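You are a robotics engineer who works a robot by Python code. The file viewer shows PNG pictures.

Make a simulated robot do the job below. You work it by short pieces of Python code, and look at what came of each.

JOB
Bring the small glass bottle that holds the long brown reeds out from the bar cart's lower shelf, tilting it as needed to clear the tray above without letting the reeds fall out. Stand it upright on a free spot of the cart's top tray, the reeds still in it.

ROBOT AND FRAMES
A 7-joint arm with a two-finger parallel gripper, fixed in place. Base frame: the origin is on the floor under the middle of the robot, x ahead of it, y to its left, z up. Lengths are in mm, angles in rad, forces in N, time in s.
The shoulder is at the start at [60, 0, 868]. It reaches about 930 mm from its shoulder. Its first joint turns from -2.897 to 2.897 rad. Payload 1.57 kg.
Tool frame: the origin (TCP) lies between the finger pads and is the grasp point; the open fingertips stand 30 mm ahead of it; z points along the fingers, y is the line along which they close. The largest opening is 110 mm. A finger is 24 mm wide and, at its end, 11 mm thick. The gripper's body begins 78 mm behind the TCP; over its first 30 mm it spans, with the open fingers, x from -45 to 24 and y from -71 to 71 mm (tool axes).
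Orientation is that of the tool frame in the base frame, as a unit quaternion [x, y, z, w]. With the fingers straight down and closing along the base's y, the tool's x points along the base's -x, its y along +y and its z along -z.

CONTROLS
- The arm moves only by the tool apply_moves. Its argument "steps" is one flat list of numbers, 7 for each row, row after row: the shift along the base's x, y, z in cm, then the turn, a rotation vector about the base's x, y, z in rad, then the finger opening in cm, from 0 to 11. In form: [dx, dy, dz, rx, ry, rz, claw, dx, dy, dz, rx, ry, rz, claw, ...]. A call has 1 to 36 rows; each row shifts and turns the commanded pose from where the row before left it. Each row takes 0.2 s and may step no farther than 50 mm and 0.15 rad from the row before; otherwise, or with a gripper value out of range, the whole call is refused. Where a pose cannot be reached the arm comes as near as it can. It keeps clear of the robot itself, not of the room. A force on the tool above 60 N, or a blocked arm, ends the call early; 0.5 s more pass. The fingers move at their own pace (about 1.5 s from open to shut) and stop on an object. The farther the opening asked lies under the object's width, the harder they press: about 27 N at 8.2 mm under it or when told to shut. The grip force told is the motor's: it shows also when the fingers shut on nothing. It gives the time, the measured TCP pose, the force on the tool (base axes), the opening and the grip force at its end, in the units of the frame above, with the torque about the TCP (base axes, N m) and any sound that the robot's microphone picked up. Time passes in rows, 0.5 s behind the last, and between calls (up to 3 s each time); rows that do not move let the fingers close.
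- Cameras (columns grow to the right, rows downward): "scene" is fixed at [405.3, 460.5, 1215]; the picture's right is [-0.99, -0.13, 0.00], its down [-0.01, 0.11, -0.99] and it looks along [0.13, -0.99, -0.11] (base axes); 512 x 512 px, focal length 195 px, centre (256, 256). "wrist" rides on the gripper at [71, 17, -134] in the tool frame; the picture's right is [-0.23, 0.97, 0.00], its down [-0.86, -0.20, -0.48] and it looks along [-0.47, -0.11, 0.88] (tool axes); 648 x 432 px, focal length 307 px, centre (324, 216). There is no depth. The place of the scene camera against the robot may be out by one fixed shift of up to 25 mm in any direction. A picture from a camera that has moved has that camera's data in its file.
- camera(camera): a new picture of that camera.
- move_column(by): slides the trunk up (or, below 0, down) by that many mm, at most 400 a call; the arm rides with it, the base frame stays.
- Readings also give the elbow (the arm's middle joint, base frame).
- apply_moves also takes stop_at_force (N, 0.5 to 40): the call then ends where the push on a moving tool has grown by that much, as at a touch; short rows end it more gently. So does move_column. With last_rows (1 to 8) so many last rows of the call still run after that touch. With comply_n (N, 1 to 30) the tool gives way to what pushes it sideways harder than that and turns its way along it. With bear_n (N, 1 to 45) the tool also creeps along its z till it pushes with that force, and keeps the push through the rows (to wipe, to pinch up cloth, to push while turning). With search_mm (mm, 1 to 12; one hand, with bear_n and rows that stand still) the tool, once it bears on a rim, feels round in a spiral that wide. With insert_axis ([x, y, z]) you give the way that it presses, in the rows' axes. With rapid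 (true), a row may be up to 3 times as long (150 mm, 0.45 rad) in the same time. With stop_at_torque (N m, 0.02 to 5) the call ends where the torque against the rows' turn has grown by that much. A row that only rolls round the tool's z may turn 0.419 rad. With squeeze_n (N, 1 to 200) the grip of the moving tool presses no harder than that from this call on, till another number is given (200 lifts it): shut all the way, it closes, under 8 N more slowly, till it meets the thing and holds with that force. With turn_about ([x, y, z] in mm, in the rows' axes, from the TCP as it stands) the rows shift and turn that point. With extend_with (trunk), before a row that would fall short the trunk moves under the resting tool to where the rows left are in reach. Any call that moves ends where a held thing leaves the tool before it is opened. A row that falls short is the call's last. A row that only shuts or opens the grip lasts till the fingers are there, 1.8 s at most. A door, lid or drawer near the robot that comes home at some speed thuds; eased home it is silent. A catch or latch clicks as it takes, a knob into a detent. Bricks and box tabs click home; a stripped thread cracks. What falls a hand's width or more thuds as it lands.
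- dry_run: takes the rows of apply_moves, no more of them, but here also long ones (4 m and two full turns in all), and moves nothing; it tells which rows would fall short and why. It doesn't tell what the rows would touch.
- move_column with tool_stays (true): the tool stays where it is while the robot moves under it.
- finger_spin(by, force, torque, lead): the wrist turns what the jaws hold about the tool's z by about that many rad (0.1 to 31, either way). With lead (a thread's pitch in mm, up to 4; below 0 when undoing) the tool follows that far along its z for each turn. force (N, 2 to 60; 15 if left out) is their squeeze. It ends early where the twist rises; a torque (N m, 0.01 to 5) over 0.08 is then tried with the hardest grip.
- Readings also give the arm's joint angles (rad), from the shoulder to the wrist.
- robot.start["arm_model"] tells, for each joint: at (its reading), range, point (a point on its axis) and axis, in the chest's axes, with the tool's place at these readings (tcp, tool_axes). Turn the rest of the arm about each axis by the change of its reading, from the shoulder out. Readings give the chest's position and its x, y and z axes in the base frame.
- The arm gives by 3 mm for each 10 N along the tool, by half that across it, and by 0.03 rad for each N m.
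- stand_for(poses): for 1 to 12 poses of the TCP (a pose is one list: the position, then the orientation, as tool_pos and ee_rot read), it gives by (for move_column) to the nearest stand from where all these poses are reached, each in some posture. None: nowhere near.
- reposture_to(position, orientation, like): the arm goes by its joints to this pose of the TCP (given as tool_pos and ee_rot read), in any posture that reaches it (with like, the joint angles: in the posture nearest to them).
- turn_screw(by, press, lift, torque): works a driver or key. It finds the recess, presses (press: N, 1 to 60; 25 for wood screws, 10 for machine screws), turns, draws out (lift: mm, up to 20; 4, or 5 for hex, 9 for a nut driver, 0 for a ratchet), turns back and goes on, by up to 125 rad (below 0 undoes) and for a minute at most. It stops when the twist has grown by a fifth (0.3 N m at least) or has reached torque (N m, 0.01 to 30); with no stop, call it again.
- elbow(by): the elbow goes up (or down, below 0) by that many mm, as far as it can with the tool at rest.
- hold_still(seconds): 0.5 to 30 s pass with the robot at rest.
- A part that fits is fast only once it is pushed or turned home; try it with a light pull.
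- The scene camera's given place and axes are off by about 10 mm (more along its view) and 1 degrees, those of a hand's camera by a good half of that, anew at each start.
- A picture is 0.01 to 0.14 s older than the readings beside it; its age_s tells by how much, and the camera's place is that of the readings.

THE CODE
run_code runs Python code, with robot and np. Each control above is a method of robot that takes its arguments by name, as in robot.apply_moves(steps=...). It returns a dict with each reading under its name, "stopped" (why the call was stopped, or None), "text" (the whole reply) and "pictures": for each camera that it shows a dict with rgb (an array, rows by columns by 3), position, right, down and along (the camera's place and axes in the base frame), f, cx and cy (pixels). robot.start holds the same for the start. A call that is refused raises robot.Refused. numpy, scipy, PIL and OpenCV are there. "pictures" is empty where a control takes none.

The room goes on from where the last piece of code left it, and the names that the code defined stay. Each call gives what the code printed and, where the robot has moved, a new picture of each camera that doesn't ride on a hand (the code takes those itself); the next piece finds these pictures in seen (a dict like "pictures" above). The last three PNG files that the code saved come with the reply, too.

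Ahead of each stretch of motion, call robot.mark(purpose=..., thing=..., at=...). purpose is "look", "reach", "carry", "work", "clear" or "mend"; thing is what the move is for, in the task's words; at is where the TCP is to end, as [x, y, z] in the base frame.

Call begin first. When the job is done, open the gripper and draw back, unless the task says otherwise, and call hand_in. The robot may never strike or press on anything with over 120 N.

Request:
begin()

```text
The code runs in /workdir/runs/start0.
time_s: 0.0
tool_pos: [191.9, -392.8, 977.3]
ee_rot: [0.0, 1.0, 0.0, 0.0]
ft_force: [0.2, 0.2, 0.1]
moment: [0.0, -0.04, -0.02]
opening: 109.9
gripper_force: 0.1
joint angles: [1.246, -0.093, 0.232, 1.401, -0.005, 1.599, -1.241]
elbow: [75.1, -40.9, 1173.3]
trunk travel left (down, up): [-275.0, 315.0]
chest position: [0.8, 0.1, 868.6]
chest axes: [[1.0, 0.0, 0.0], [0.0, 1.0, 0.0], [0.0, 0.0, 1.0]]
at 0 s; pictures: scene
```

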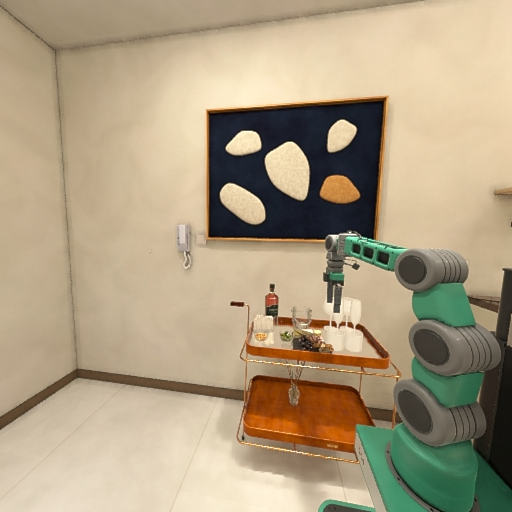

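```python
from PIL import Image
import json
print({k:v for k,v in robot.start.items() if k not in ('pictures','text')})
s=robot.camera(camera='scene')['pictures']['scene']
w=robot.camera(camera='wrist')['pictures']['wrist']
for p in (s,w): print({k:v for k,v in p.items() if k!='rgb'})
Image.fromarray(s['rgb']).crop((220,270,420,470)).resize((1200,1200),Image.BICUBIC).save('s0.png')
Image.fromarray(w['rgb']).resize((1296,864),Image.BICUBIC).save('w0.png')
S0=s;W0=w
```

```text
{'stopped': None, 'time_s': 0.0, 'tool_pos': [191.9, -392.8, 977.3], 'ee_rot': [0.0, 1.0, 0.0, 0.0], 'ft_force': [0.2, 0.2, 0.1], 'moment': [0.0, -0.04, -0.02], 'opening': 109.9, 'gripper_force': 0.1, 'joint angles': [1.246, -0.093, 0.232, 1.401, -0.005, 1.599, -1.241], 'elbow': [75.1, -40.9, 1173.3], 'trunk travel left (down, up)': [-275.0, 315.0], 'chest position': [0.8, 0.1, 868.6], 'chest axes': [[1.0, 0.0, 0.0], [0.0, 1.0, 0.0], [0.0, 0.0, 1.0]], 'arm_model': {'at': [1.24669, -0.09233, 0.23283, 1.40167, -0.00524, 1.59942, -1.24145], 'range': [[-2.86234, 2.86234], [-1.46608, 2.05949], [-0.45379, 1.65806], [0.03491, 2.56563], [-1.46608, 1.46608], [-2.00713, 2.00713], [-3.00197, 3.00197]], 'point': [[60.0, 0.0, -164.0], [60.0, 0.0, 0.1], [55.4, 13.7, 155.8], [74.1, -41.9, 305.5], [167.0, -318.4, 351.0], [192.0, -391.5, 353.2], [192.0, -391.5, 283.2]], 'axis': [[0.0, 0.0, -1.0], [0.9479, 0.3185, 0.0], [0.9479, 0.3185, 0.0], [0.9479, 0.3185, 0.0], [0.0091, -0.0272, -0.9996], [0.9463, 0.3234, -0.0002], [-0.0002, -0.0001, -1.0]], 'slides': [False, False, False, False, False, False, False], 'tcp': [192.0, -391.5, 110.2], 'tool_axes': [[-1.0, -0.0001, 0.0002], [-0.0001, 1.0, -0.0001], [-0.0002, -0.0001, -1.0]]}}
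{'position': array([ 405.3,  460.5, 1215. ]), 'right': array([-0.991 , -0.1336,  0.    ]), 'down': array([-0.0143,  0.1063, -0.9942]), 'along': array([ 0.1328, -0.9853, -0.1073]), 'f': 194.7, 'cx': 256.0, 'cy': 256.0, 'age_s': 0.096}
{'position': array([ 120. , -374.8, 1112.3]), 'right': array([0.2272, 0.9739, 0.    ]), 'down': array([ 0.8555, -0.1996,  0.4778]), 'along': array([ 0.4653, -0.1085, -0.8784]), 'f': 306.8, 'cx': 324.0, 'cy': 216.0, 'age_s': 0.023}
at 0 s; pictures: s0.png, w0.png
```

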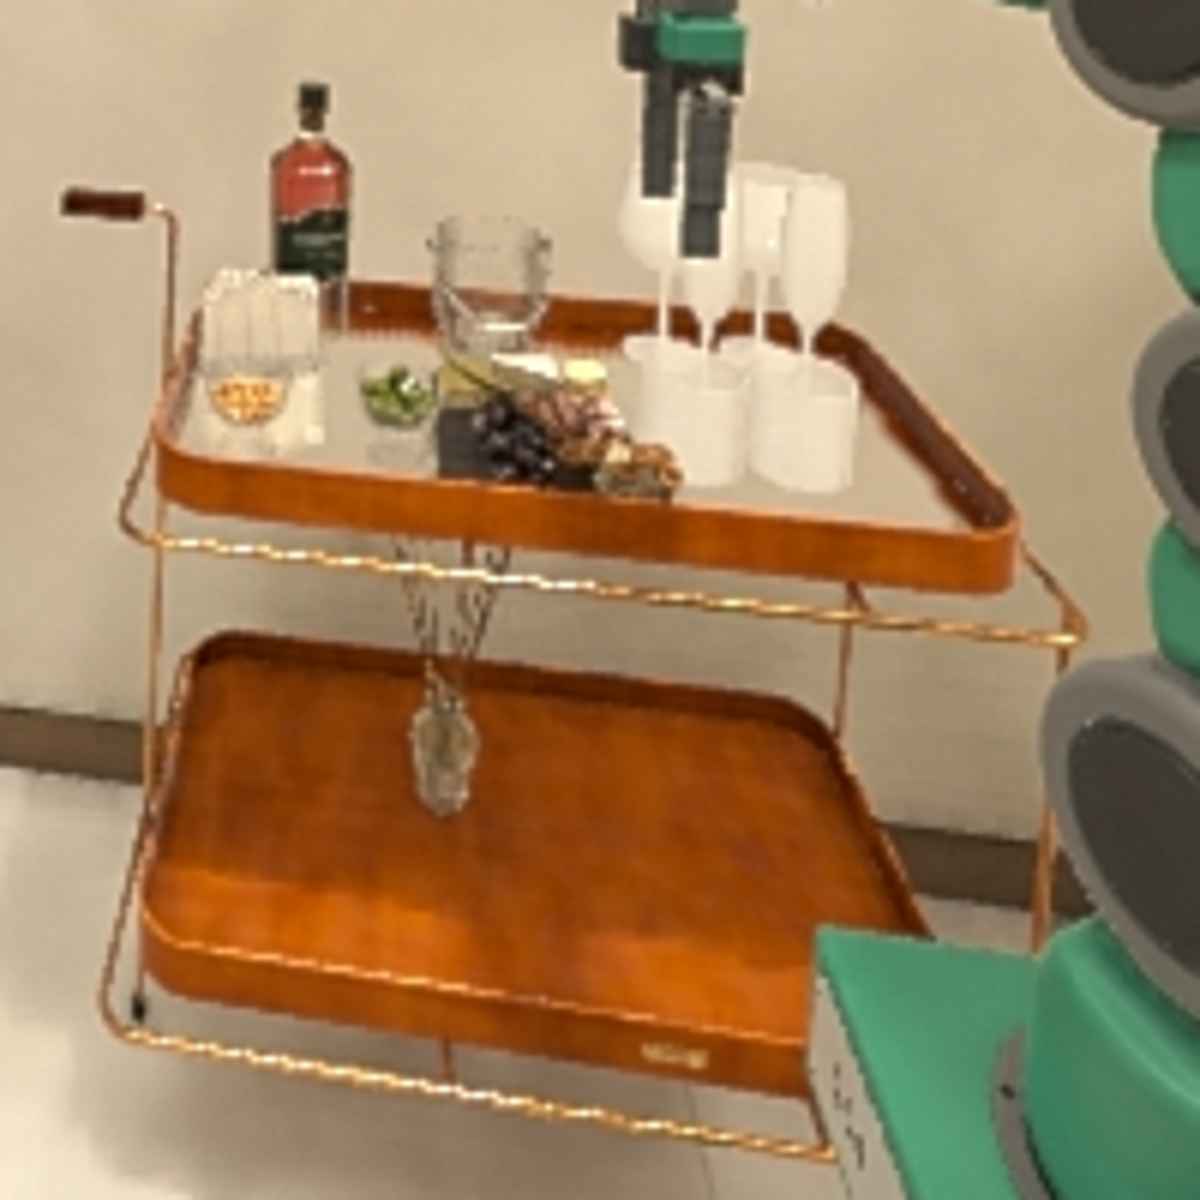

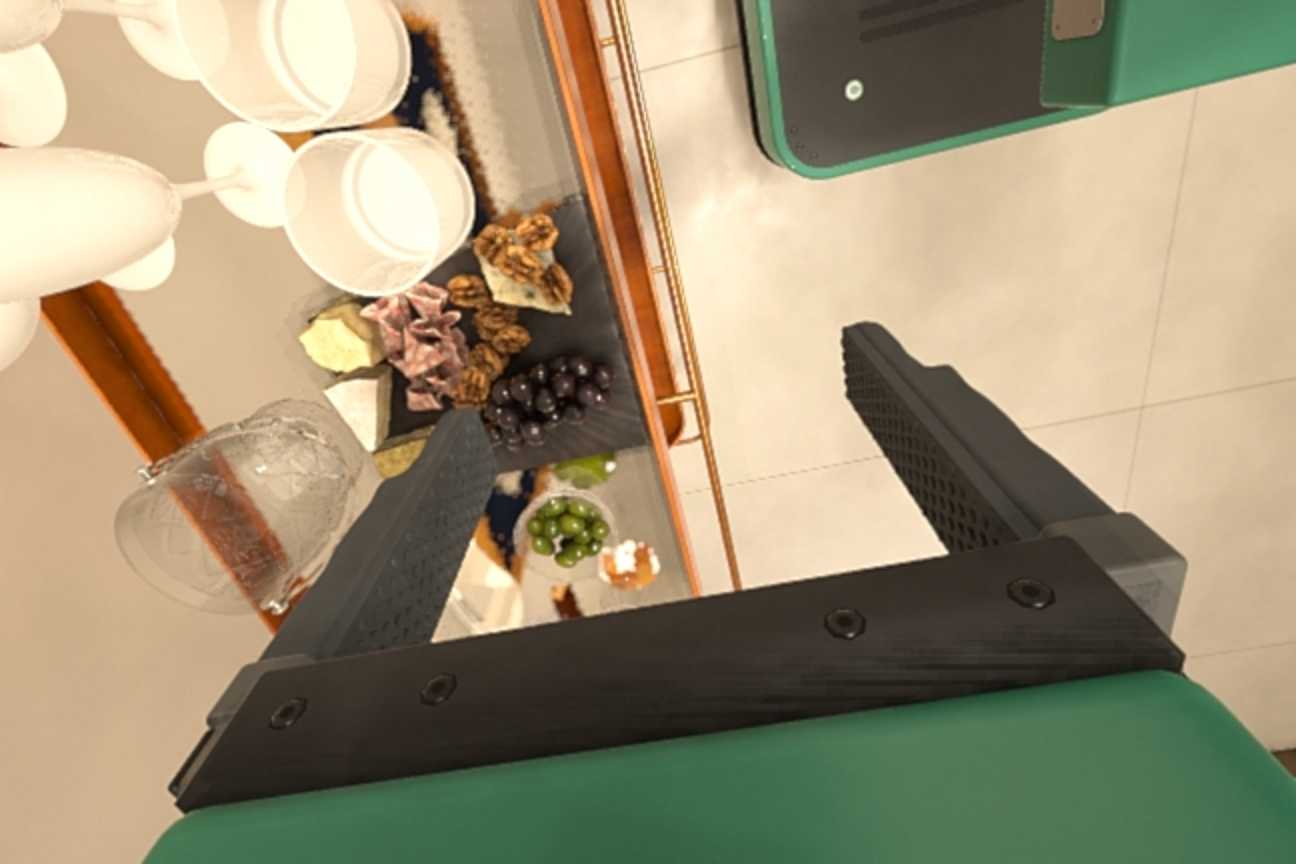

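```python
def ray(p,u,v):
    d=np.array(p['along'])+(u-p['cx'])/p['f']*np.array(p['right'])+(v-p['cy'])/p['f']*np.array(p['down'])
    return np.array(p['position'],float),d/np.linalg.norm(d)
def tri(*obs):
    A=np.zeros((3,3));b=np.zeros(3);rs=[]
    for p,u,v in obs:
        o,d=ray(p,u,v);M=np.eye(3)-np.outer(d,d);A+=M;b+=M@o;rs.append((o,M))
    x=np.linalg.solve(A,b)
    return x.round(1),[round(float(np.linalg.norm(M@(x-o))),1) for o,M in rs]
def onz(p,u,v,z):
    o,d=ray(p,u,v);return (o+d*(z-o[2])/d[2]).round(1)
def ony(p,u,v,y):
    o,d=ray(p,u,v);return (o+d*(y-o[1])/d[1]).round(1)
def proj(p,X):
    d=np.array(X,float)-p['position'];z=d@p['along']
    return np.array([p['cx']+p['f']*(d@p['right'])/z,p['cy']+p['f']*(d@p['down'])/z])
sc=lambda u,v:(S0,220+u/6,270+v/6)
wc=lambda u,v:(W0,u/2,v/2)
print('olive',tri(sc(397,388),wc(568,528)))
print('grapes',tri(sc(515,440),wc(550,395)))
print('walnut',tri(sc(640,460),wc(525,255)))
print('cheese',tri(sc(585,372),wc(338,338)))
print('tumbler top',tri(sc(697,370),wc(362,212)))
print('tumbler2 top',tri(sc(808,378),wc(262,30)))
print('nuts',tri(sc(247,395),wc(630,565)))
print('tcp',proj(S0,[191.9,-392.8,977.3]), (proj(S0,[191.9,-392.8,947.3])-[220,270])*6)
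for n,(u,v) in dict(fl=(78,377),fr=(240,399),a=(390,421)).items(): print(n,onz(S0,u,v,0))
Image.fromarray(S0['rgb']).crop((270,340,320,420)).resize((750,1200),Image.LANCZOS).save('s1.png')
```

```text
olive (array([ 387.1, -499.7,  716.7]), [11.5, 11.5])
grapes (array([ 289.6, -489.9,  680.4]), [10.0, 10.0])
walnut (array([ 188.7, -478.4,  673.8]), [6.3, 6.3])
cheese (array([ 210.3, -630.3,  673.9]), [11.6, 11.6])
tumbler top (array([ 130.3, -554.7,  717.4]), [10.3, 10.3])
tumbler2 top (array([  30.4, -574.4,  703.9]), [8.5, 8.5])
nuts (array([ 493.9, -480.9,  688.3]), [17.2, 17.2])
tcp [331.62875411 290.54437499] [668.03596273 163.8962226 ]
fl [2130.9 -875.     0. ]
fr [ 700.9 -839.7    0. ]
a [-312.8 -802.2    0. ]
at 0 s; pictures: s1.png
```

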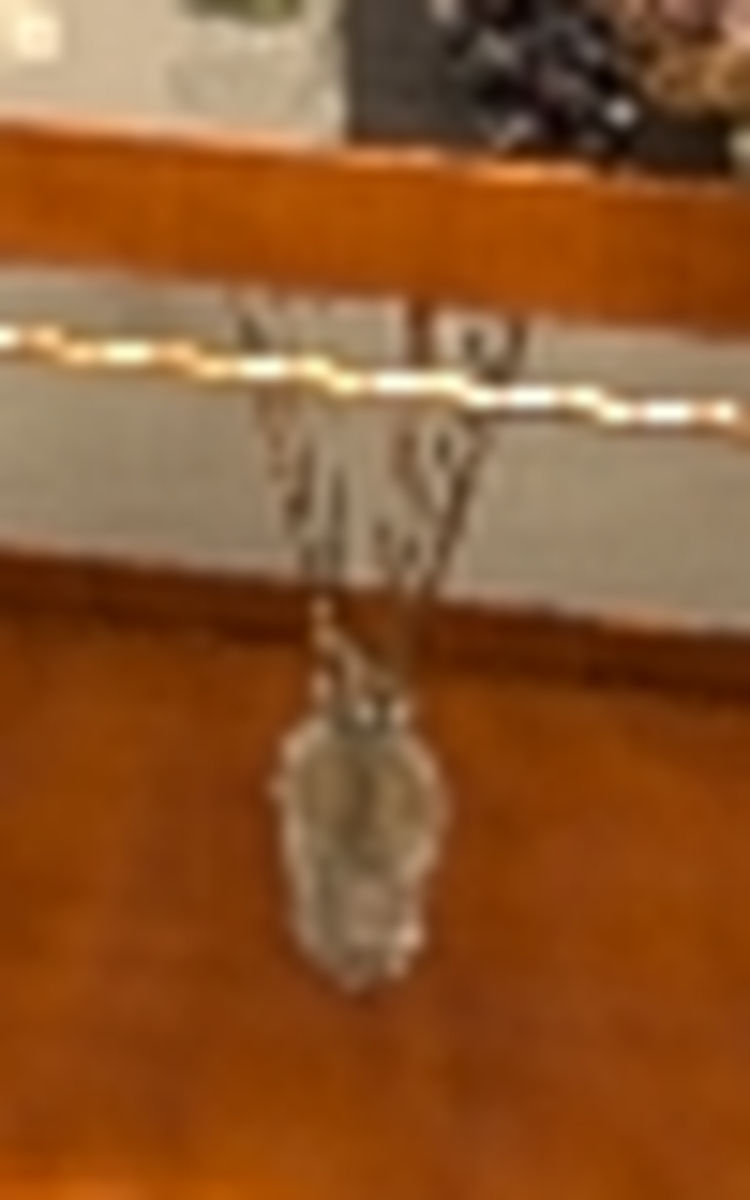

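```python
from PIL import ImageDraw
from scipy.spatial.transform import Rotation as Rot
def zoom(p,box,k,name,pts=(),grid=None):
    im=Image.fromarray(p['rgb']).crop(box).resize(((box[2]-box[0])*k,(box[3]-box[1])*k),Image.BICUBIC)
    d=ImageDraw.Draw(im)
    for X in pts:
        u,v=(proj(p,X)-box[:2])*k
        d.ellipse((u-3,v-3,u+3,v+3),outline=(255,0,0),width=2)
    im.save(name)
T=np.array([191.9,-392.8,977.3])
pts=[T+[dx,sy*dy,-30] for dx in(-12,12) for sy in(-1,1) for dy in(55,66)]
pts+= [T+[dx,dy,78] for dx in(45,-24) for dy in(-71,71)]
pts+=[[192,-391.5,868.6+353.2],[192,-391.5,868.6+283.2],[75.1,-40.9,1173.3],[60,0,868.6],[55.4,13.7,868.6+155.8],W0['position']]
zoom(S0,(300,220,400,330),10,'s2.png',pts)
zoom(S0,(300,200,512,512),4,'s3.png',pts)
zoom(W0,(0,0,648,432),2,'w1.png',pts[:12])
```

```text
at 0 s; pictures: s2.png, s3.png, w1.png
```

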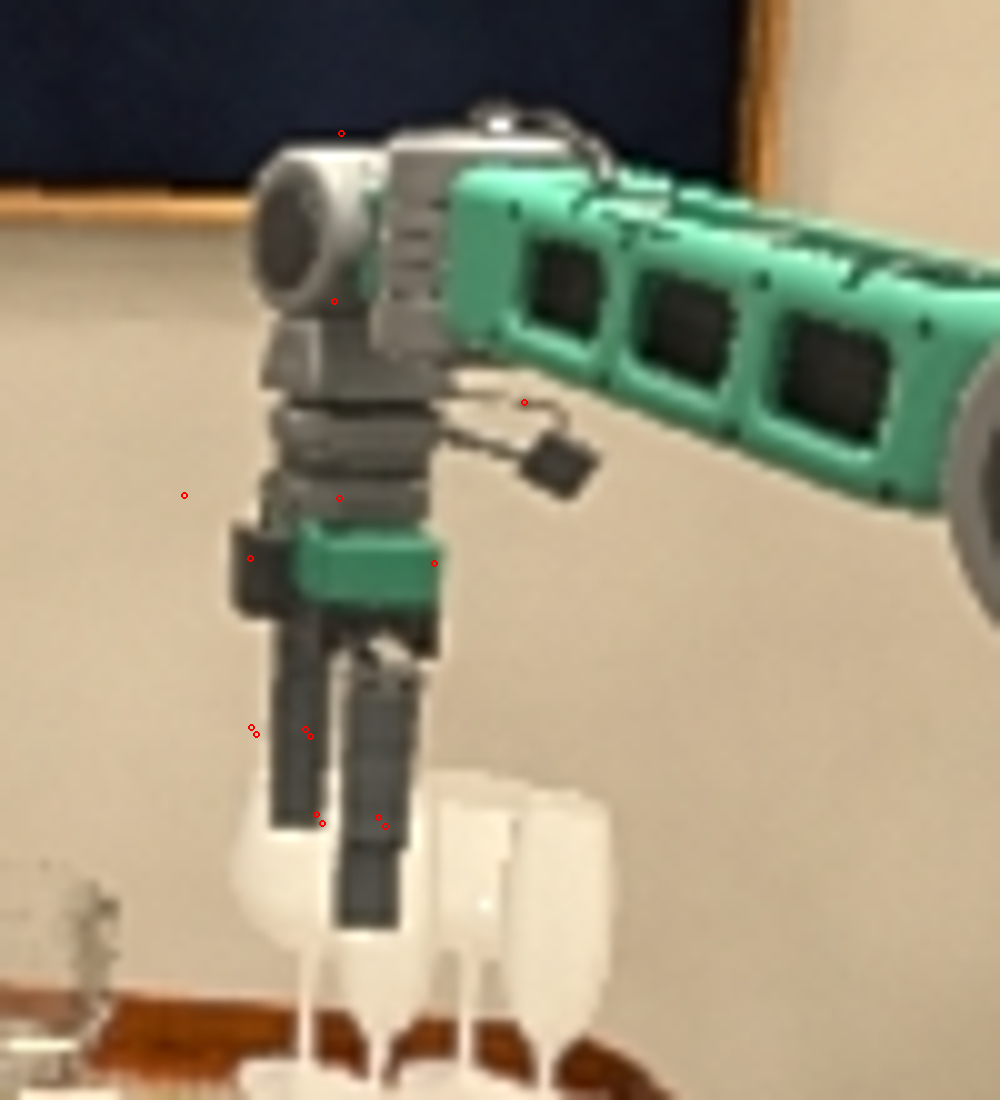

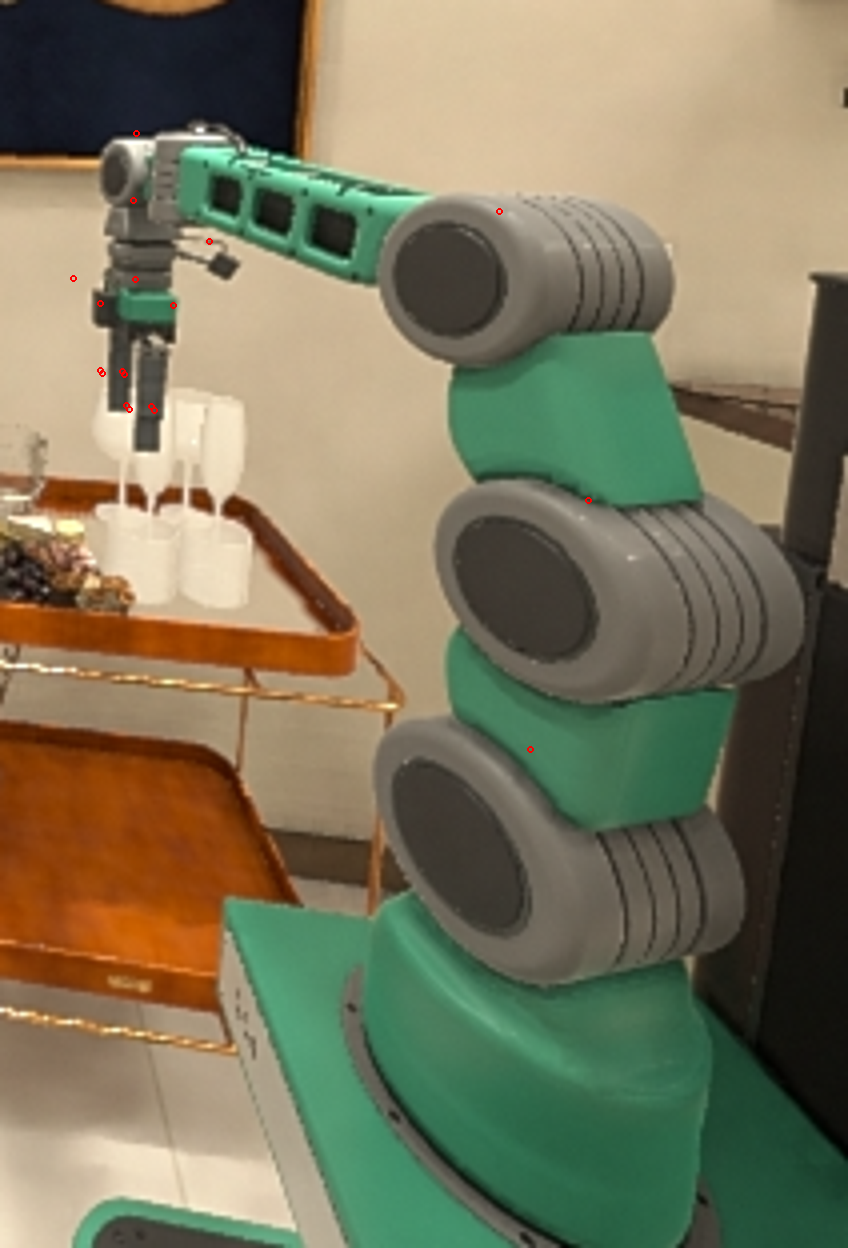

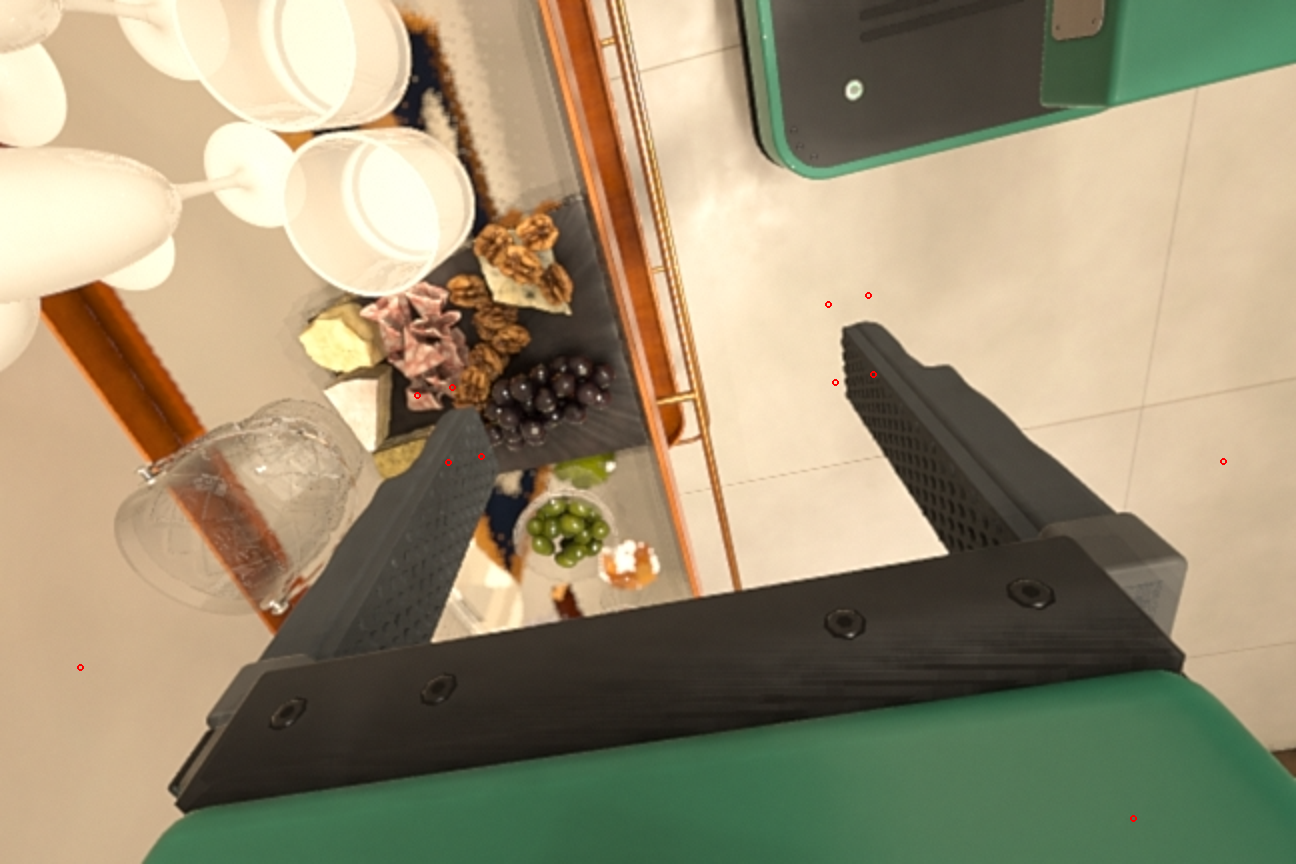

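```python
from scipy.optimize import least_squares
def corr_s(p,a):
    R=Rot.from_rotvec(a[3:6]).as_matrix()
    q=dict(p);q['position']=p['position']+a[:3]
    for k in('right','down','along'): q[k]=R@p[k]
    return q
def corr_w(p,a):  # correction in the camera's own axes
    B=np.array([p['right'],p['down'],p['along']]).T
    B2=B@Rot.from_rotvec(a[3:6]).as_matrix()
    q=dict(p);q['position']=p['position']+B@a[:3]
    q['right'],q['down'],q['along']=B2.T
    return q
ax=np.array([.9479,.3185,0])
caps=[([192,-391.5,1221.8],(329,243.2),38),([74.9,-41.8,1174.1],(411.75,269.25),60),([56.2,13.8,1024.4],(430.75,347),75),([60.8,0,868.7],(415,411.75),75)]
tips=[([191.9,-447.8,947.3],(329.9,302.8)),([191.9,-326.8,947.3],(336.7,312.8))]
wt=[(T+[-12,55,-30],(843/2,328/2)),(T+[12,55,-30],(847/2,398/2)),(T+[-12,-55,-30],(474/2,408/2)),(T+[12,-55,-30],(498/2,472/2))]
shared=[(sc(397,388),wc(568,528)),(sc(515,440),wc(550,395)),(sc(640,460),wc(525,255)),(sc(585,372),wc(338,338)),(sc(697,370),wc(362,212)),(sc(808,378),wc(277,40))]
verts=[((207,110),(208,240)),((388,97),(376,243)),((56,50),(78,377))]
def res(x):
    s=corr_s(S0,x[:6]);w=corr_w(W0,x[6:12]);r=[]
    r+=list(x[:3]/18)+list(x[3:6]/0.015)+list(x[6:9]/5)+list(x[9:12]/0.009)
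    for i,(P,uv,t0) in enumerate(caps):
        r+=list((proj(s,np.array(P)+ax*x[12+i])-uv)/1.0)+[(x[12+i]-t0)/20]
    for P,uv in tips: r+=list((proj(s,P)-uv)/0.5)
    for P,uv in wt: r+=list((proj(w,P)-uv)/2)
    for a,b in shared:
        o1,d1=ray(s,*a[1:]);o2,d2=ray(w,*b[1:]);n=np.cross(d1,d2);r.append((o1-o2)@n/np.linalg.norm(n)/7)
    for a,b in verts:
        n=np.cross(ray(s,*a)[1],ray(s,*b)[1]);r.append(n[2]/np.linalg.norm(n)/0.008)
    return np.array(r)
x0=np.zeros(16);x0[12:]=[38,60,75,75]
f=least_squares(res,x0);print(f.x.round(3));print(f.fun.round(1))
AS,AW=f.x[:6],f.x[6:12]
S=corr_s(S0,AS);W=corr_w(W0,AW)
sc=lambda u,v:(S,220+u/6,270+v/6)
wc=lambda u,v:(W,u/2,v/2)
print('olive',tri(sc(397,388),wc(568,528)))
print('grapes',tri(sc(515,440),wc(550,395)))
print('walnut',tri(sc(640,460),wc(525,255)))
print('cheese',tri(sc(585,372),wc(338,338)))
print('tumbler top',tri(sc(697,370),wc(362,212)))
print('tumbler2 top',tri(sc(808,378),wc(277,40)))
for n,(u,v) in dict(fl=(78,377),fr=(240,399),a=(390,421)).items(): print(n,onz(S,u,v,0))
def plane(p1,p2):
    o,d1=ray(*p1);_,d2=ray(*p2);n=np.cross(d1,d2);n/=np.linalg.norm(n);return o,n
def line(a1,a2,b1,b2,xs=(0,250,500)):
    o1,n1=plane(a1,a2);o2,n2=plane(b1,b2)
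    return [np.linalg.solve(np.array([n1,n2,[1,0,0]]),[n1@o1,n2@o2,x]).round(1) for x in xs]
print('top rim front',line(sc(220,463),sc(960,533),wc(545,0),wc(697,595)))
print('top rail front',line(sc(170,543),sc(1060,638),wc(622,0),wc(738,588)))
print('low rail front',line(sc(140,1035),sc(830,1155),wc(610,0),wc(697,420)))
print('low rim front',line(sc(220,950),sc(800,1040),wc(585,0),wc(680,410)))
print('top rim back',line(sc(360,283),sc(790,315),wc(42,310),wc(270,630)))
```

```text
[ 7.1380e+00 -1.1029e+01  2.4147e+01 -1.1000e-02  1.9000e-02  2.0000e-03
 -3.9380e+00 -5.6500e+00 -3.5670e+00 -3.0000e-03 -4.0000e-03  1.0000e-03
  3.4913e+01  5.1908e+01  5.6210e+01  5.8335e+01]
[ 0.4 -0.6  1.3 -0.7  1.3  0.2 -0.8 -1.1 -0.7 -0.3 -0.4  0.1 -0.  -0.8
 -0.2 -0.1 -0.3 -0.4 -0.1  0.2 -0.9 -0.1 -0.2 -0.8 -0.6 -0.2  0.4  0.2
 -0.4 -0.6  0.3  0.7 -0.4 -0.5  0.4 -0.1  1.   0.8  1.   0.4 -0.1 -1.3
 -0.5  0.1  0.7]
olive (array([ 376.8, -502.7,  746.9]), [3.3, 3.3])
grapes (array([ 280.1, -490. ,  718.6]), [2.7, 2.7])
walnut (array([ 183.3, -475.5,  719.6]), [3.3, 3.3])
cheese (array([ 204.4, -614.1,  722.4]), [1.5, 1.5])
tumbler top (array([ 129.8, -539. ,  769.8]), [0.3, 0.3])
tumbler2 top (array([  45.1, -541.8,  770. ]), [4.7, 4.7])
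fl [2125.3 -901.     0. ]
fr [ 695.3 -898.7    0. ]
a [-358.  -883.9    0. ]
top rim front [array([   0. , -420.8,  718.5]), array([ 250. , -422.4,  716.8]), array([ 500. , -424.1,  715.2])]
top rail front [array([   0. , -381. ,  672.8]), array([ 250., -385.,  670.]), array([ 500. , -389. ,  667.3])]
low rail front [array([   0. , -400.8,  222. ]), array([ 250. , -404.2,  220.5]), array([ 500. , -407.6,  219.1])]
low rim front [array([   0. , -426. ,  287.1]), array([ 250. , -427. ,  286.7]), array([ 500. , -427.9,  286.2])]
top rim back [array([   0. , -800.8,  713.5]), array([ 250. , -808.4,  710.2]), array([ 500. , -815.9,  706.8])]
at 0 s; pictures: none, as the robot has not moved
```

```python
print('top wall bottom',ony(*sc(600,552),-422),ony(*sc(600,498),-422))
print('low wall bottom',ony(*sc(500,1047),-425),ony(*sc(500,992),-425))
for z in (235,245,255):
    b=onz(*sc(442,793),z);print(z,'bottle base',b,'shoulder',ony(*sc(444,720),b[1]),'neck top',ony(*sc(443,680),b[1]),'w',ony(*sc(412,745),b[1])[0]-ony(*sc(478,745),b[1])[0],'reeds at',ony(*sc(395,540),b[1]),ony(*sc(510,545),b[1]))
for n,uv in dict(FL=(157,440),FR=(1017,520),BR=(835,322),BL=(205,295),R=(930,420)).items(): print(n,onz(*sc(*uv),717))
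for n,uv in dict(FL=(140,910),BL=(195,650),BR=(830,725),B=(500,662)).items(): print('low',n,onz(*sc(*uv),287))
for n,uv in dict(tumb2=(803,472),tumb1=(695,467),flute2=(805,400),flute1=(705,385),wine2=(760,352),wine1=(665,348),boardFL=(440,478)).items(): print(n,onz(*sc(*uv),682))
print('posts',ony(*sc(1065,650),-400),ony(*sc(160,545),-400))
# robot body
print('chest corner',[onz(S,356.5,425.5,z) for z in (640,660,680,700)])
print('base corner wrist',[onz(*wc(800,178),z) for z in (150,200,250,300)])
print('base corner scene',[onz(S,322,503,z) for z in (150,200,250,300)])
print('chest wrist',[onz(*wc(1110,105),z) for z in (640,660,680,700)],[onz(*wc(1042,105),z) for z in (500,550,600)])
print(tri((S,356.5,425.5),wc(1110,105)))
```

```text
top wall bottom [ 224.8 -422.   674.6] [ 227.1 -422.   717.9]
low wall bottom [ 280.1 -425.   241.4] [ 282.2 -425.   290.2]
235 bottle base [ 312.6 -672.3  235. ] shoulder [ 313.8 -672.3  315.2] neck top [ 316.4 -672.3  358.5] w 65.60000000000002 reeds at [ 369.5 -672.3  502.8] [ 257.1 -672.3  510.1]
245 bottle base [ 313.6 -661.1  245. ] shoulder [ 314.7 -661.1  324.5] neck top [ 317.4 -661.1  367.3] w 65.0 reeds at [ 370.  -661.1  510.2] [ 258.6 -661.1  517.4]
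255 bottle base [ 314.6 -649.9  255. ] shoulder [ 315.7 -649.9  333.7] neck top [ 318.4 -649.9  376.1] w 64.30000000000001 reeds at [ 370.4 -649.9  517.5] [ 260.2 -649.9  524.6]
FL [ 573.1 -445.2  717. ]
FR [ -78.3 -447.6  717. ]
BR [ -72.7 -783.5  717. ]
BL [ 575.2 -730.2  717. ]
R [ -80.2 -591.1  717. ]
low FL [ 582.3 -451.3  287. ]
low BL [ 583.  -764.1  287. ]
low BR [ -90.6 -764.9  287. ]
low B [ 243.9 -801.1  287. ]
tumb2 [  35.4 -550.1  682. ]
tumb1 [ 125.1 -542.2  682. ]
flute2 [ -10.3 -679.3  682. ]
flute1 [  77.1 -692.9  682. ]
wine2 [ 7.000e-01 -7.759e+02  6.820e+02]
wine1 [  97.1 -767.5  682. ]
boardFL [ 341.6 -488.6  682. ]
posts [ -91.3 -400.   651.2] [ 561.2 -400.   657.2]
chest corner [array([ 156.7, -161.3,  640. ]), array([ 165.3, -140.9,  660. ]), array([ 173.8, -120.5,  680. ]), array([ 182.4, -100.1,  700. ])]
base corner wrist [array([ 264.8, -188.5,  150. ]), array([ 256.9, -198.3,  200. ]), array([ 249. , -208.1,  250. ]), array([ 241.1, -217.9,  300. ])]
base corner scene [array([ 215.1, -283.2,  150. ]), array([ 224.2, -249.5,  200. ]), array([ 233.3, -215.9,  250. ]), array([ 242.3, -182.3,  300. ])]
chest wrist [array([189.5, -74.6, 640. ]), array([186.2, -87.4, 660. ]), array([ 183. , -100.2,  680. ]), array([ 179.7, -113. ,  700. ])] [array([198.6, -43.2, 500. ]), array([191.5, -70.4, 550. ]), array([184.5, -97.7, 600. ])]
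(array([ 180.1, -107.9,  692.6]), [0.9, 0.9])
at 0 s; pictures: none, as the robot has not moved
```

```python
AM=robot.start['arm_model']
AT=np.array(AM['at']);PT=np.array(AM['point']);AXS=np.array(AM['axis']);AXS/=np.linalg.norm(AXS,axis=1)[:,None];RNG=np.array(AM['range'])
TA=Rot.from_matrix(np.array(AM['tool_axes']).T).as_matrix()
def fk(q,cz):
    R=np.eye(3);t=np.array([0.5,0,cz]);P=[];A=[];Fr=[]
    for i in range(7):
        P.append(R@PT[i]+t);A.append(R@AXS[i])
        Ri=Rot.from_rotvec(AXS[i]*(q[i]-AT[i])).as_matrix()
        t=t+R@(PT[i]-Ri@PT[i]);R=R@Ri;Fr.append((R,t))
    return R@np.array(AM['tcp'])+t,R@TA,np.array(P),np.array(A),Fr
def ori(yaw,pitch,roll=0):
    y,p=np.radians([yaw,pitch])
    z=np.array([np.cos(p)*np.cos(y),np.cos(p)*np.sin(y),-np.sin(p)])
    x=-np.array([np.sin(p)*np.cos(y),np.sin(p)*np.sin(y),np.cos(p)])
    R=np.array([x,np.cross(z,x),z]).T
    return Rot.from_rotvec(np.radians(roll)*np.array([np.cos(y),np.sin(y),0])).as_matrix()@R
def ik(p,R,cz,q0,q3=None):
    def r(q):
        a,b,*_=fk(q,cz)
        e=list((a-p))+list(300*Rot.from_matrix(b@R.T).as_rotvec())+list(0.5*(q-q0))
        if q3 is not None: e.append(30*(q[2]-q3))
        return e
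    s=least_squares(r,np.clip(q0,RNG[:,0]+1e-4,RNG[:,1]-1e-4),bounds=(RNG[:,0],RNG[:,1]))
    return s.x,np.linalg.norm(s.fun[:6])
q0=np.array(robot.start['joint angles'])
print(fk(q0,868.6)[0])
def rows_to(p0,R0,p1,R1,n,claw):
    rv=Rot.from_matrix(R1@R0.T).as_rotvec()
    return [list((np.array(p1)-p0)/10/n)+list(rv/n)+[claw] for i in range(n)]
R0=Rot.from_quat(robot.start['ee_rot']).as_matrix()
for p,yw,pt,cz in [((430,-320,850),-55,35,868),((430,-320,575),-55,35,593),((400,-380,420),-65,35,593),((345,-540,360),-75,32,593),((314,-655,298),-75,32,593),((314,-655,298),-85,32,593),((314,-655,298),-65,32,593),((-25,-475,730),-95,32,868),((-25,-475,730),-95,32,593)]:
    for q3 in (0.2,0.8,1.4):
        q,e=ik(np.array(p),ori(yw,pt),cz,np.array([1,0,q3,1.5,0,0,0]),q3)
        P=fk(q,cz)[2]
        print(p,yw,q.round(2),round(e,1),'elbow',P[3].round(),'j5',P[4].round(),'j6',P[5].round())
r=robot.dry_run(steps=sum(rows_to(T,R0,(430,-320,850),ori(-55,35),14,11),[]));print(r)
```

```text
[ 192.81719924 -391.59996808  979.67942117]
(430, -320, 850) -55 [ 0.45 -0.27  0.2   2.28  0.41  0.03  0.3 ] 0.0 elbow [  47.    7. 1177.] j5 [ 278. -104. 1032.] j6 [ 316. -157.  989.]
(430, -320, 850) -55 [ 0.45 -0.65  0.8   1.95  0.42  0.13  0.25] 0.0 elbow [  30.   15. 1142.] j5 [ 274. -102. 1025.] j6 [ 316. -157.  989.]
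(430, -320, 850) -55 [ 0.44 -1.09  1.4   1.61  0.44  0.3   0.18] 0.0 elbow [  10.   24. 1078.] j5 [ 270.  -99. 1013.] j6 [ 316. -157.  989.]
(430, -320, 575) -55 [ 0.45 -0.27  0.2   2.28  0.41  0.03  0.3 ] 0.0 elbow [ 47.   7. 902.] j5 [ 278. -104.  757.] j6 [ 316. -157.  714.]
(430, -320, 575) -55 [ 0.45 -0.65  0.8   1.95  0.42  0.13  0.25] 0.0 elbow [ 30.  15. 867.] j5 [ 274. -102.  750.] j6 [ 316. -157.  714.]
(430, -320, 575) -55 [ 0.44 -1.09  1.4   1.61  0.44  0.3   0.18] 0.0 elbow [ 10.  24. 803.] j5 [270. -99. 738.] j6 [ 316. -157.  714.]
(400, -380, 420) -65 [ 0.55  0.24  0.2   2.27  0.51 -0.39  0.58] 0.0 elbow [178. -71. 871.] j5 [ 311. -153.  620.] j6 [ 316. -200.  559.]
(400, -380, 420) -65 [ 0.55 -0.14  0.8   1.94  0.49 -0.29  0.51] 0.0 elbow [148. -54. 849.] j5 [ 305. -150.  618.] j6 [ 316. -200.  559.]
(400, -380, 420) -65 [ 0.56 -0.59  1.4   1.6   0.47 -0.13  0.42] 0.0 elbow [105. -28. 804.] j5 [ 295. -146.  611.] j6 [ 316. -200.  559.]
(345, -540, 360) -75 [ 0.9   0.6   0.2   1.92  0.39 -0.51  0.42] 0.0 elbow [ 201. -177.  805.] j5 [ 297. -299.  554.] j6 [ 292. -341.  489.]
(345, -540, 360) -75 [ 0.91  0.27  0.8   1.55  0.37 -0.42  0.38] 0.0 elbow [ 182. -155.  786.] j5 [ 292. -295.  551.] j6 [ 292. -341.  489.]
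(345, -540, 360) -75 [ 0.91 -0.06  1.4   1.12  0.35 -0.28  0.32] 0.0 elbow [ 153. -120.  749.] j5 [ 284. -289.  545.] j6 [ 292. -341.  489.]
(314, -655, 298) -75 [ 1.13  0.91  0.2   1.51  0.17 -0.47  0.17] 0.0 elbow [ 179. -253.  727.] j5 [ 256. -416.  493.] j6 [ 261. -456.  427.]
(314, -655, 298) -75 [ 1.13  0.63  0.8   1.09  0.16 -0.38  0.15] 0.0 elbow [ 168. -228.  705.] j5 [ 253. -410.  489.] j6 [ 261. -456.  427.]
(314, -655, 298) -75 [ 1.13  0.44  1.4   0.51  0.15 -0.2   0.12] 0.0 elbow [ 148. -188.  658.] j5 [ 248. -401.  480.] j6 [ 261. -456.  427.]
(314, -655, 298) -85 [ 1.03  0.94  0.2   1.45  0.41 -0.38  0.42] 0.0 elbow [ 207. -243.  717.] j5 [ 303. -402.  487.] j6 [ 296. -450.  427.]
(314, -655, 298) -85 [ 1.03  0.67  0.8   1.02  0.4  -0.29  0.37] 0.0 elbow [ 193. -220.  694.] j5 [ 299. -397.  483.] j6 [ 296. -450.  427.]
(314, -655, 298) -85 [ 1.03  0.51  1.4   0.4   0.38 -0.12  0.3 ] 0.0 elbow [ 169. -181.  643.] j5 [ 293. -389.  475.] j6 [ 296. -450.  427.]
(314, -655, 298) -65 [ 1.25  0.9   0.2   1.51 -0.11 -0.48 -0.11] 0.0 elbow [ 150. -264.  728.] j5 [ 207. -434.  493.] j6 [ 227. -468.  427.]
(314, -655, 298) -65 [ 1.25  0.62  0.8   1.1  -0.1  -0.39 -0.1 ] 0.0 elbow [ 141. -238.  706.] j5 [ 205. -428.  489.] j6 [ 227. -468.  427.]
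(314, -655, 298) -65 [ 1.24  0.43  1.4   0.52 -0.1  -0.21 -0.08] 0.0 elbow [ 127. -196.  659.] j5 [ 202. -419.  481.] j6 [ 227. -468.  427.]
(-25, -475, 730) -95 [ 1.87  0.02  0.2   2.44 -0.21 -0.51 -0.22] 0.0 elbow [  38.  -71. 1169.] j5 [ -12. -232.  926.] j6 [  -7. -270.  859.]
(-25, -475, 730) -95 [ 1.87 -0.39  0.8   2.12 -0.19 -0.39 -0.19] 0.0 elbow [  49.  -36. 1141.] j5 [  -9. -224.  921.] j6 [  -7. -270.  859.]
(-25, -475, 730) -95 [ 1.87 -0.91  1.4   1.83 -0.18 -0.18 -0.14] 0.0 elbow [  65.   16. 1085.] j5 [  -4. -213.  911.] j6 [  -7. -270.  859.]
(-25, -475, 730) -95 [ 1.87 -0.52  0.2   2.07 -0.19  0.38 -0.04] 0.0 elbow [ 88.  88. 889.] j5 [   1. -194.  872.] j6 [  -7. -270.  859.]
(-25, -475, 730) -95 [ 1.87 -0.87  0.8   1.72 -0.21  0.48 -0.02] 0.0 elbow [ 88.  89. 853.] j5 [   0. -193.  865.] j6 [  -7. -270.  859.]
(-25, -475, 730) -95 [ 1.88 -1.24  1.4   1.33 -0.24  0.64  0.02] 0.0 elbow [ 87.  82. 792.] j5 [  -1. -193.  853.] j6 [  -7. -270.  859.]
{'stopped': None, 'text': 'would fall short: row 5, 6, 7, 8, 9, 10, 11, 12, 13, 14 (row 5: joint 3, 5 at its end (1 is at the shoulder); short by 9.0 mm and 0.052 rad; another posture of the arm reaches the last pose; with extend_with the robot looks for a place from which the rows are in reach)', 'would fall short': 'row 5, 6, 7, 8, 9, 10, 11, 12, 13, 14 (row 5: joint 3, 5 at its end (1 is at the shoulder); short by 9.0 mm and 0.052 rad; another posture of the arm reaches the last pose; with extend_with the robot looks for a place from which the rows are in reach)', 'pictures': {}}
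at 0 s; pictures: scene
```

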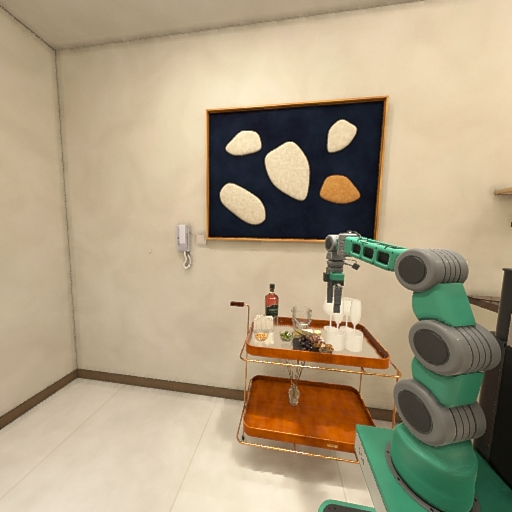

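```python
from scipy.spatial.transform import Slerp
from scipy.interpolate import PchipInterpolator
state=dict(robot.start)
def cur():
    return np.array(state['tool_pos'],float),Rot.from_quat(state['ee_rot']).as_matrix()
def resample(fn,vmax=40,wmax=0.12,ease=True,N=300):
    # fn(s)->(p,R,claw); rows of even pace with soft start and end
    ss=np.linspace(0,1,N);Q=[fn(s) for s in ss]
    c=[0]
    for a,b in zip(Q[:-1],Q[1:]):
        c.append(c[-1]+max(np.linalg.norm(b[0]-a[0])/vmax,Rot.from_matrix(b[1]@a[1].T).magnitude()/wmax,1e-9))
    L=c[-1];n=max(1,int(np.ceil(L+(2 if ease else 0))))
    w=np.ones(n)
    if ease and n>=4: w[[0,-1]]=0.33;w[[1,-2]]=0.67
    t=np.concatenate([[0],np.cumsum(w)])/w.sum()*L
    return [fn(s) for s in np.interp(t,c,ss)]
def to_rows(poses):
    out=[]
    for a,b in zip(poses[:-1],poses[1:]):
        out+=list((b[0]-a[0])/10)+list(Rot.from_matrix(b[1]@a[1].T).as_rotvec())+[float(b[2])]
    return [float(round(v,5)) for v in out]
def anchor(fn):
    # blend the path's start into the present pose
    p0,R0=cur();a=fn(0);dp=p0-a[0];dr=Rot.from_matrix(R0@a[1].T).as_rotvec()
    def g(s):
        p,R,c=fn(s);return p+dp*(1-s),Rot.from_rotvec(dr*(1-s)).as_matrix()@R,c
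    return g
def go(steps,**k):
    global state
    r=robot.apply_moves(steps=steps,**k);state=r;print(r['text']);return r
def cam_at(p,R):
    B=np.array([[-0.2272,0.9739,0],[-0.8555,-0.1996,-0.4778],[-0.4653,-0.1085,0.8784]])
    c=dict(position=p+R@np.array([71.9,18,-135]),right=R@B[0],down=R@B[1],along=R@B[2],f=306.8,cx=324,cy=216)
    return c
pA,RA=np.array([420,-290,875.]),ori(-68,32)
qA,e=ik(pA,RA,868.6,np.array([.4,-.2,.3,2.2,.6,0,.4]),0.3);print(qA.round(2),e)
def fn1(s):
    p,R,*_=fk(q0+(qA-q0)*s,868.6);return p,R,11
P1=resample(anchor(fn1));print(len(P1),[p[0].round() for p in P1])
rows1=to_rows(P1);print(robot.dry_run(steps=rows1)['text'])
for p,yw,pt in [((420,-290,600),-68,32),((400,-340,430),-70,32),((355,-500,350),-72,32)]:
    c=cam_at(np.array(p,float),ori(yw,pt));print(c['position'].round(),[proj(c,X).round() for X in [(314,-655,250),(314,-655,370),(314,-655,630),(314,-390,660),(314,-425,288)]])
```

```text
[ 0.14 -0.3   0.3   2.19  0.84  0.18  0.54] 0.000763040594665247
17 [array([ 192., -393.,  977.]), array([ 202., -393.,  972.]), array([ 221., -394.,  962.]), array([ 247., -392.,  946.]), array([ 272., -390.,  932.]), array([ 294., -385.,  918.]), array([ 314., -379.,  905.]), array([ 332., -372.,  893.]), array([ 348., -365.,  883.]), array([ 362., -356.,  875.]), array([ 374., -347.,  869.]), array([ 385., -337.,  865.]), array([ 395., -326.,  864.]), array([ 404., -315.,  865.]), array([ 412., -303.,  869.]), array([ 417., -294.,  873.]), array([ 420., -290.,  875.])]
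every row is in reach
[ 380. -142.  611.] [array([164.,  44.]), array([175., 114.]), array([202., 275.]), array([161., 342.]), array([107., -84.])]
[ 365. -190.  441.] [array([197., 131.]), array([210., 211.]), array([241., 394.]), array([231., 672.]), array([148.,  61.])]
[ 325. -349.  361.] [array([234., 142.]), array([256., 262.]), array([307., 546.]), array([1070., 5860.]), array([170., -27.])]
at 0 s; pictures: scene
```

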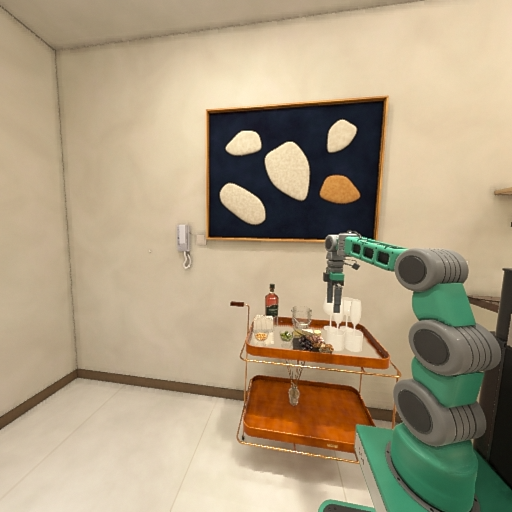

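```python
pA,RA=np.array([378,-298,865.]),ori(-76,30)
qA,e=ik(pA,RA,868.6,np.array([.4,-.2,.3,2.2,.6,0,.4]),0.3);print(qA.round(2),e)
P1=resample(anchor(fn1));rows1=to_rows(P1)
d=robot.dry_run(steps=rows1)['text'];print(d)
c=cam_at(pA-[0,0,275],RA);print([proj(c,X).round() for X in [(314,-655,250),(314,-655,370),(314,-655,630),(314,-390,660)]])
if d.startswith('every'):
    robot.mark(purpose='reach',thing='small glass bottle with the reeds',at=[314,-655,298])
    go(rows1)
    W1=robot.camera(camera='wrist')['pictures']['wrist'];zoom(W1,(0,0,648,432),2,'w1.png')
    S1=robot.camera(camera='scene')['pictures']['scene']
```

```text
[ 0.11 -0.29  0.3   2.26  0.97  0.19  0.66] 0.0010528309878722012
every row is in reach
[array([219.,  37.]), array([232., 107.]), array([262., 262.]), array([244., 330.])]
time_s: 3.9
tool_pos: [378.9, -295.7, 867.2]
ee_rot: [0.536, 0.681, -0.308, 0.394]
ft_force: [0.3, -0.4, 0.2]
moment: [-0.05, -0.02, -0.01]
opening: 109.9
gripper_force: 0.1
joint angles: [0.103, -0.518, 0.663, 2.047, 0.993, 0.237, 0.604]
elbow: [45.7, 2.8, 1154.0]
joints allow a turn about the tool's z of: [2.443, -3.665]
trunk travel left (down, up): [-275.0, 315.0]
chest position: [0.8, 0.1, 868.6]
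chest axes: [[1.0, 0.0, 0.0], [0.0, 1.0, 0.0], [0.0, 0.0, 1.0]]
at 4 s; pictures: scene, w1.png
```

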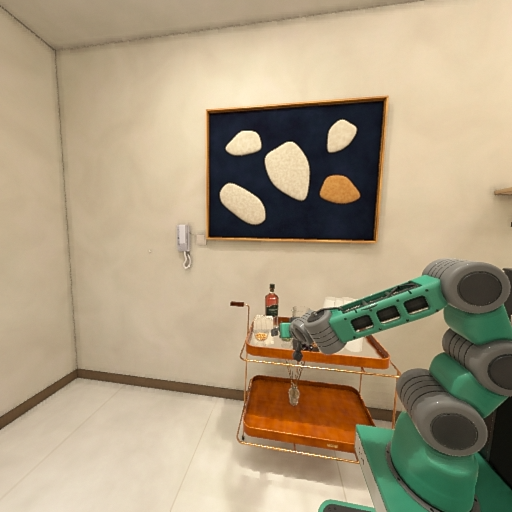

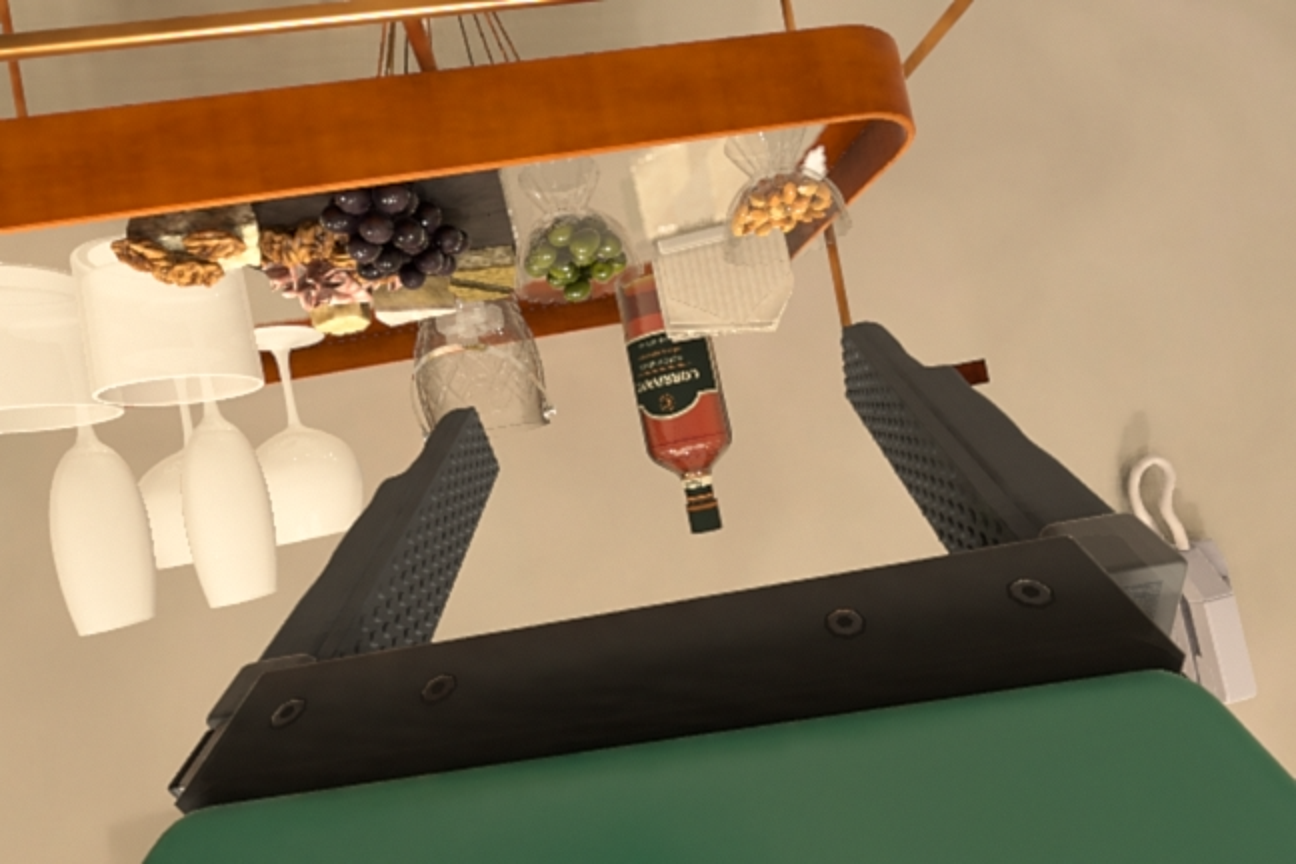

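```python
W1c=corr_w(W1,AW)
w1=lambda u,v:(W1c,u/2,v/2)
L=line(w1(0,47),w1(450,3),wc(622,0),wc(738,588),xs=(200,350,500));print('rail',L)
print('rim',line(w1(0,228),w1(850,117),wc(545,0),wc(697,595),xs=(200,350,500)))
print('olive',tri(w1(575,258),wc(568,528)),'cheese',tri(w1(343,325),wc(338,338)),'tumb',tri(w1(178,388),wc(362,212)))
print('wall bottom',ony(*w1(0,118),-424),ony(*w1(800,30),-424))
p,R=cur();tipy=min((p+R@[a,b,30])[1] for a in(-12,12) for b in(-66,66));print(tipy)
if tipy-max(l[1] for l in L)>25:
    state=robot.move_column(by=-275);print(state['text'])
    W2=robot.camera(camera='wrist')['pictures']['wrist']
    Image.fromarray(W2['rgb']).resize((1944,1296),Image.BICUBIC).save('w2.png')
```

```text
rail [array([ 200. , -384.2,  671.7]), array([ 350. , -386.6,  671.1]), array([ 500. , -389. ,  670.5])]
rim [array([ 200. , -421.8,  719.3]), array([ 350. , -422.6,  720.3]), array([ 500. , -423.4,  721.3])]
olive (array([ 378.5, -503.2,  741.4]), [1.3, 1.3]) cheese (array([ 205.6, -614. ,  724.6]), [3.4, 3.4]) tumb (array([ 130.9, -540.2,  768.8]), [1.0, 1.0])
wall bottom [ 147.4 -424.   670.6] [ 506.6 -424.   674. ]
-342.3810879812057
time_s: 7.7
tool_pos: [378.3, -296.8, 590.4]
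ee_rot: [0.535, 0.682, -0.307, 0.393]
ft_force: [0.5, 0.5, -0.3]
moment: [0.03, 0.02, -0.02]
opening: 109.9
gripper_force: 0.1
joint angles: [0.103, -0.525, 0.679, 2.042, 0.993, 0.237, 0.602]
elbow: [44.7, 3.0, 877.9]
trunk travel left (down, up): [0.0, 590.0]
chest position: [-0.0, -0.3, 593.9]
chest axes: [[1.0, 0.0, 0.0], [0.0, 1.0, 0.0], [0.0, 0.0, 1.0]]
at 8 s; pictures: scene, w2.png
```

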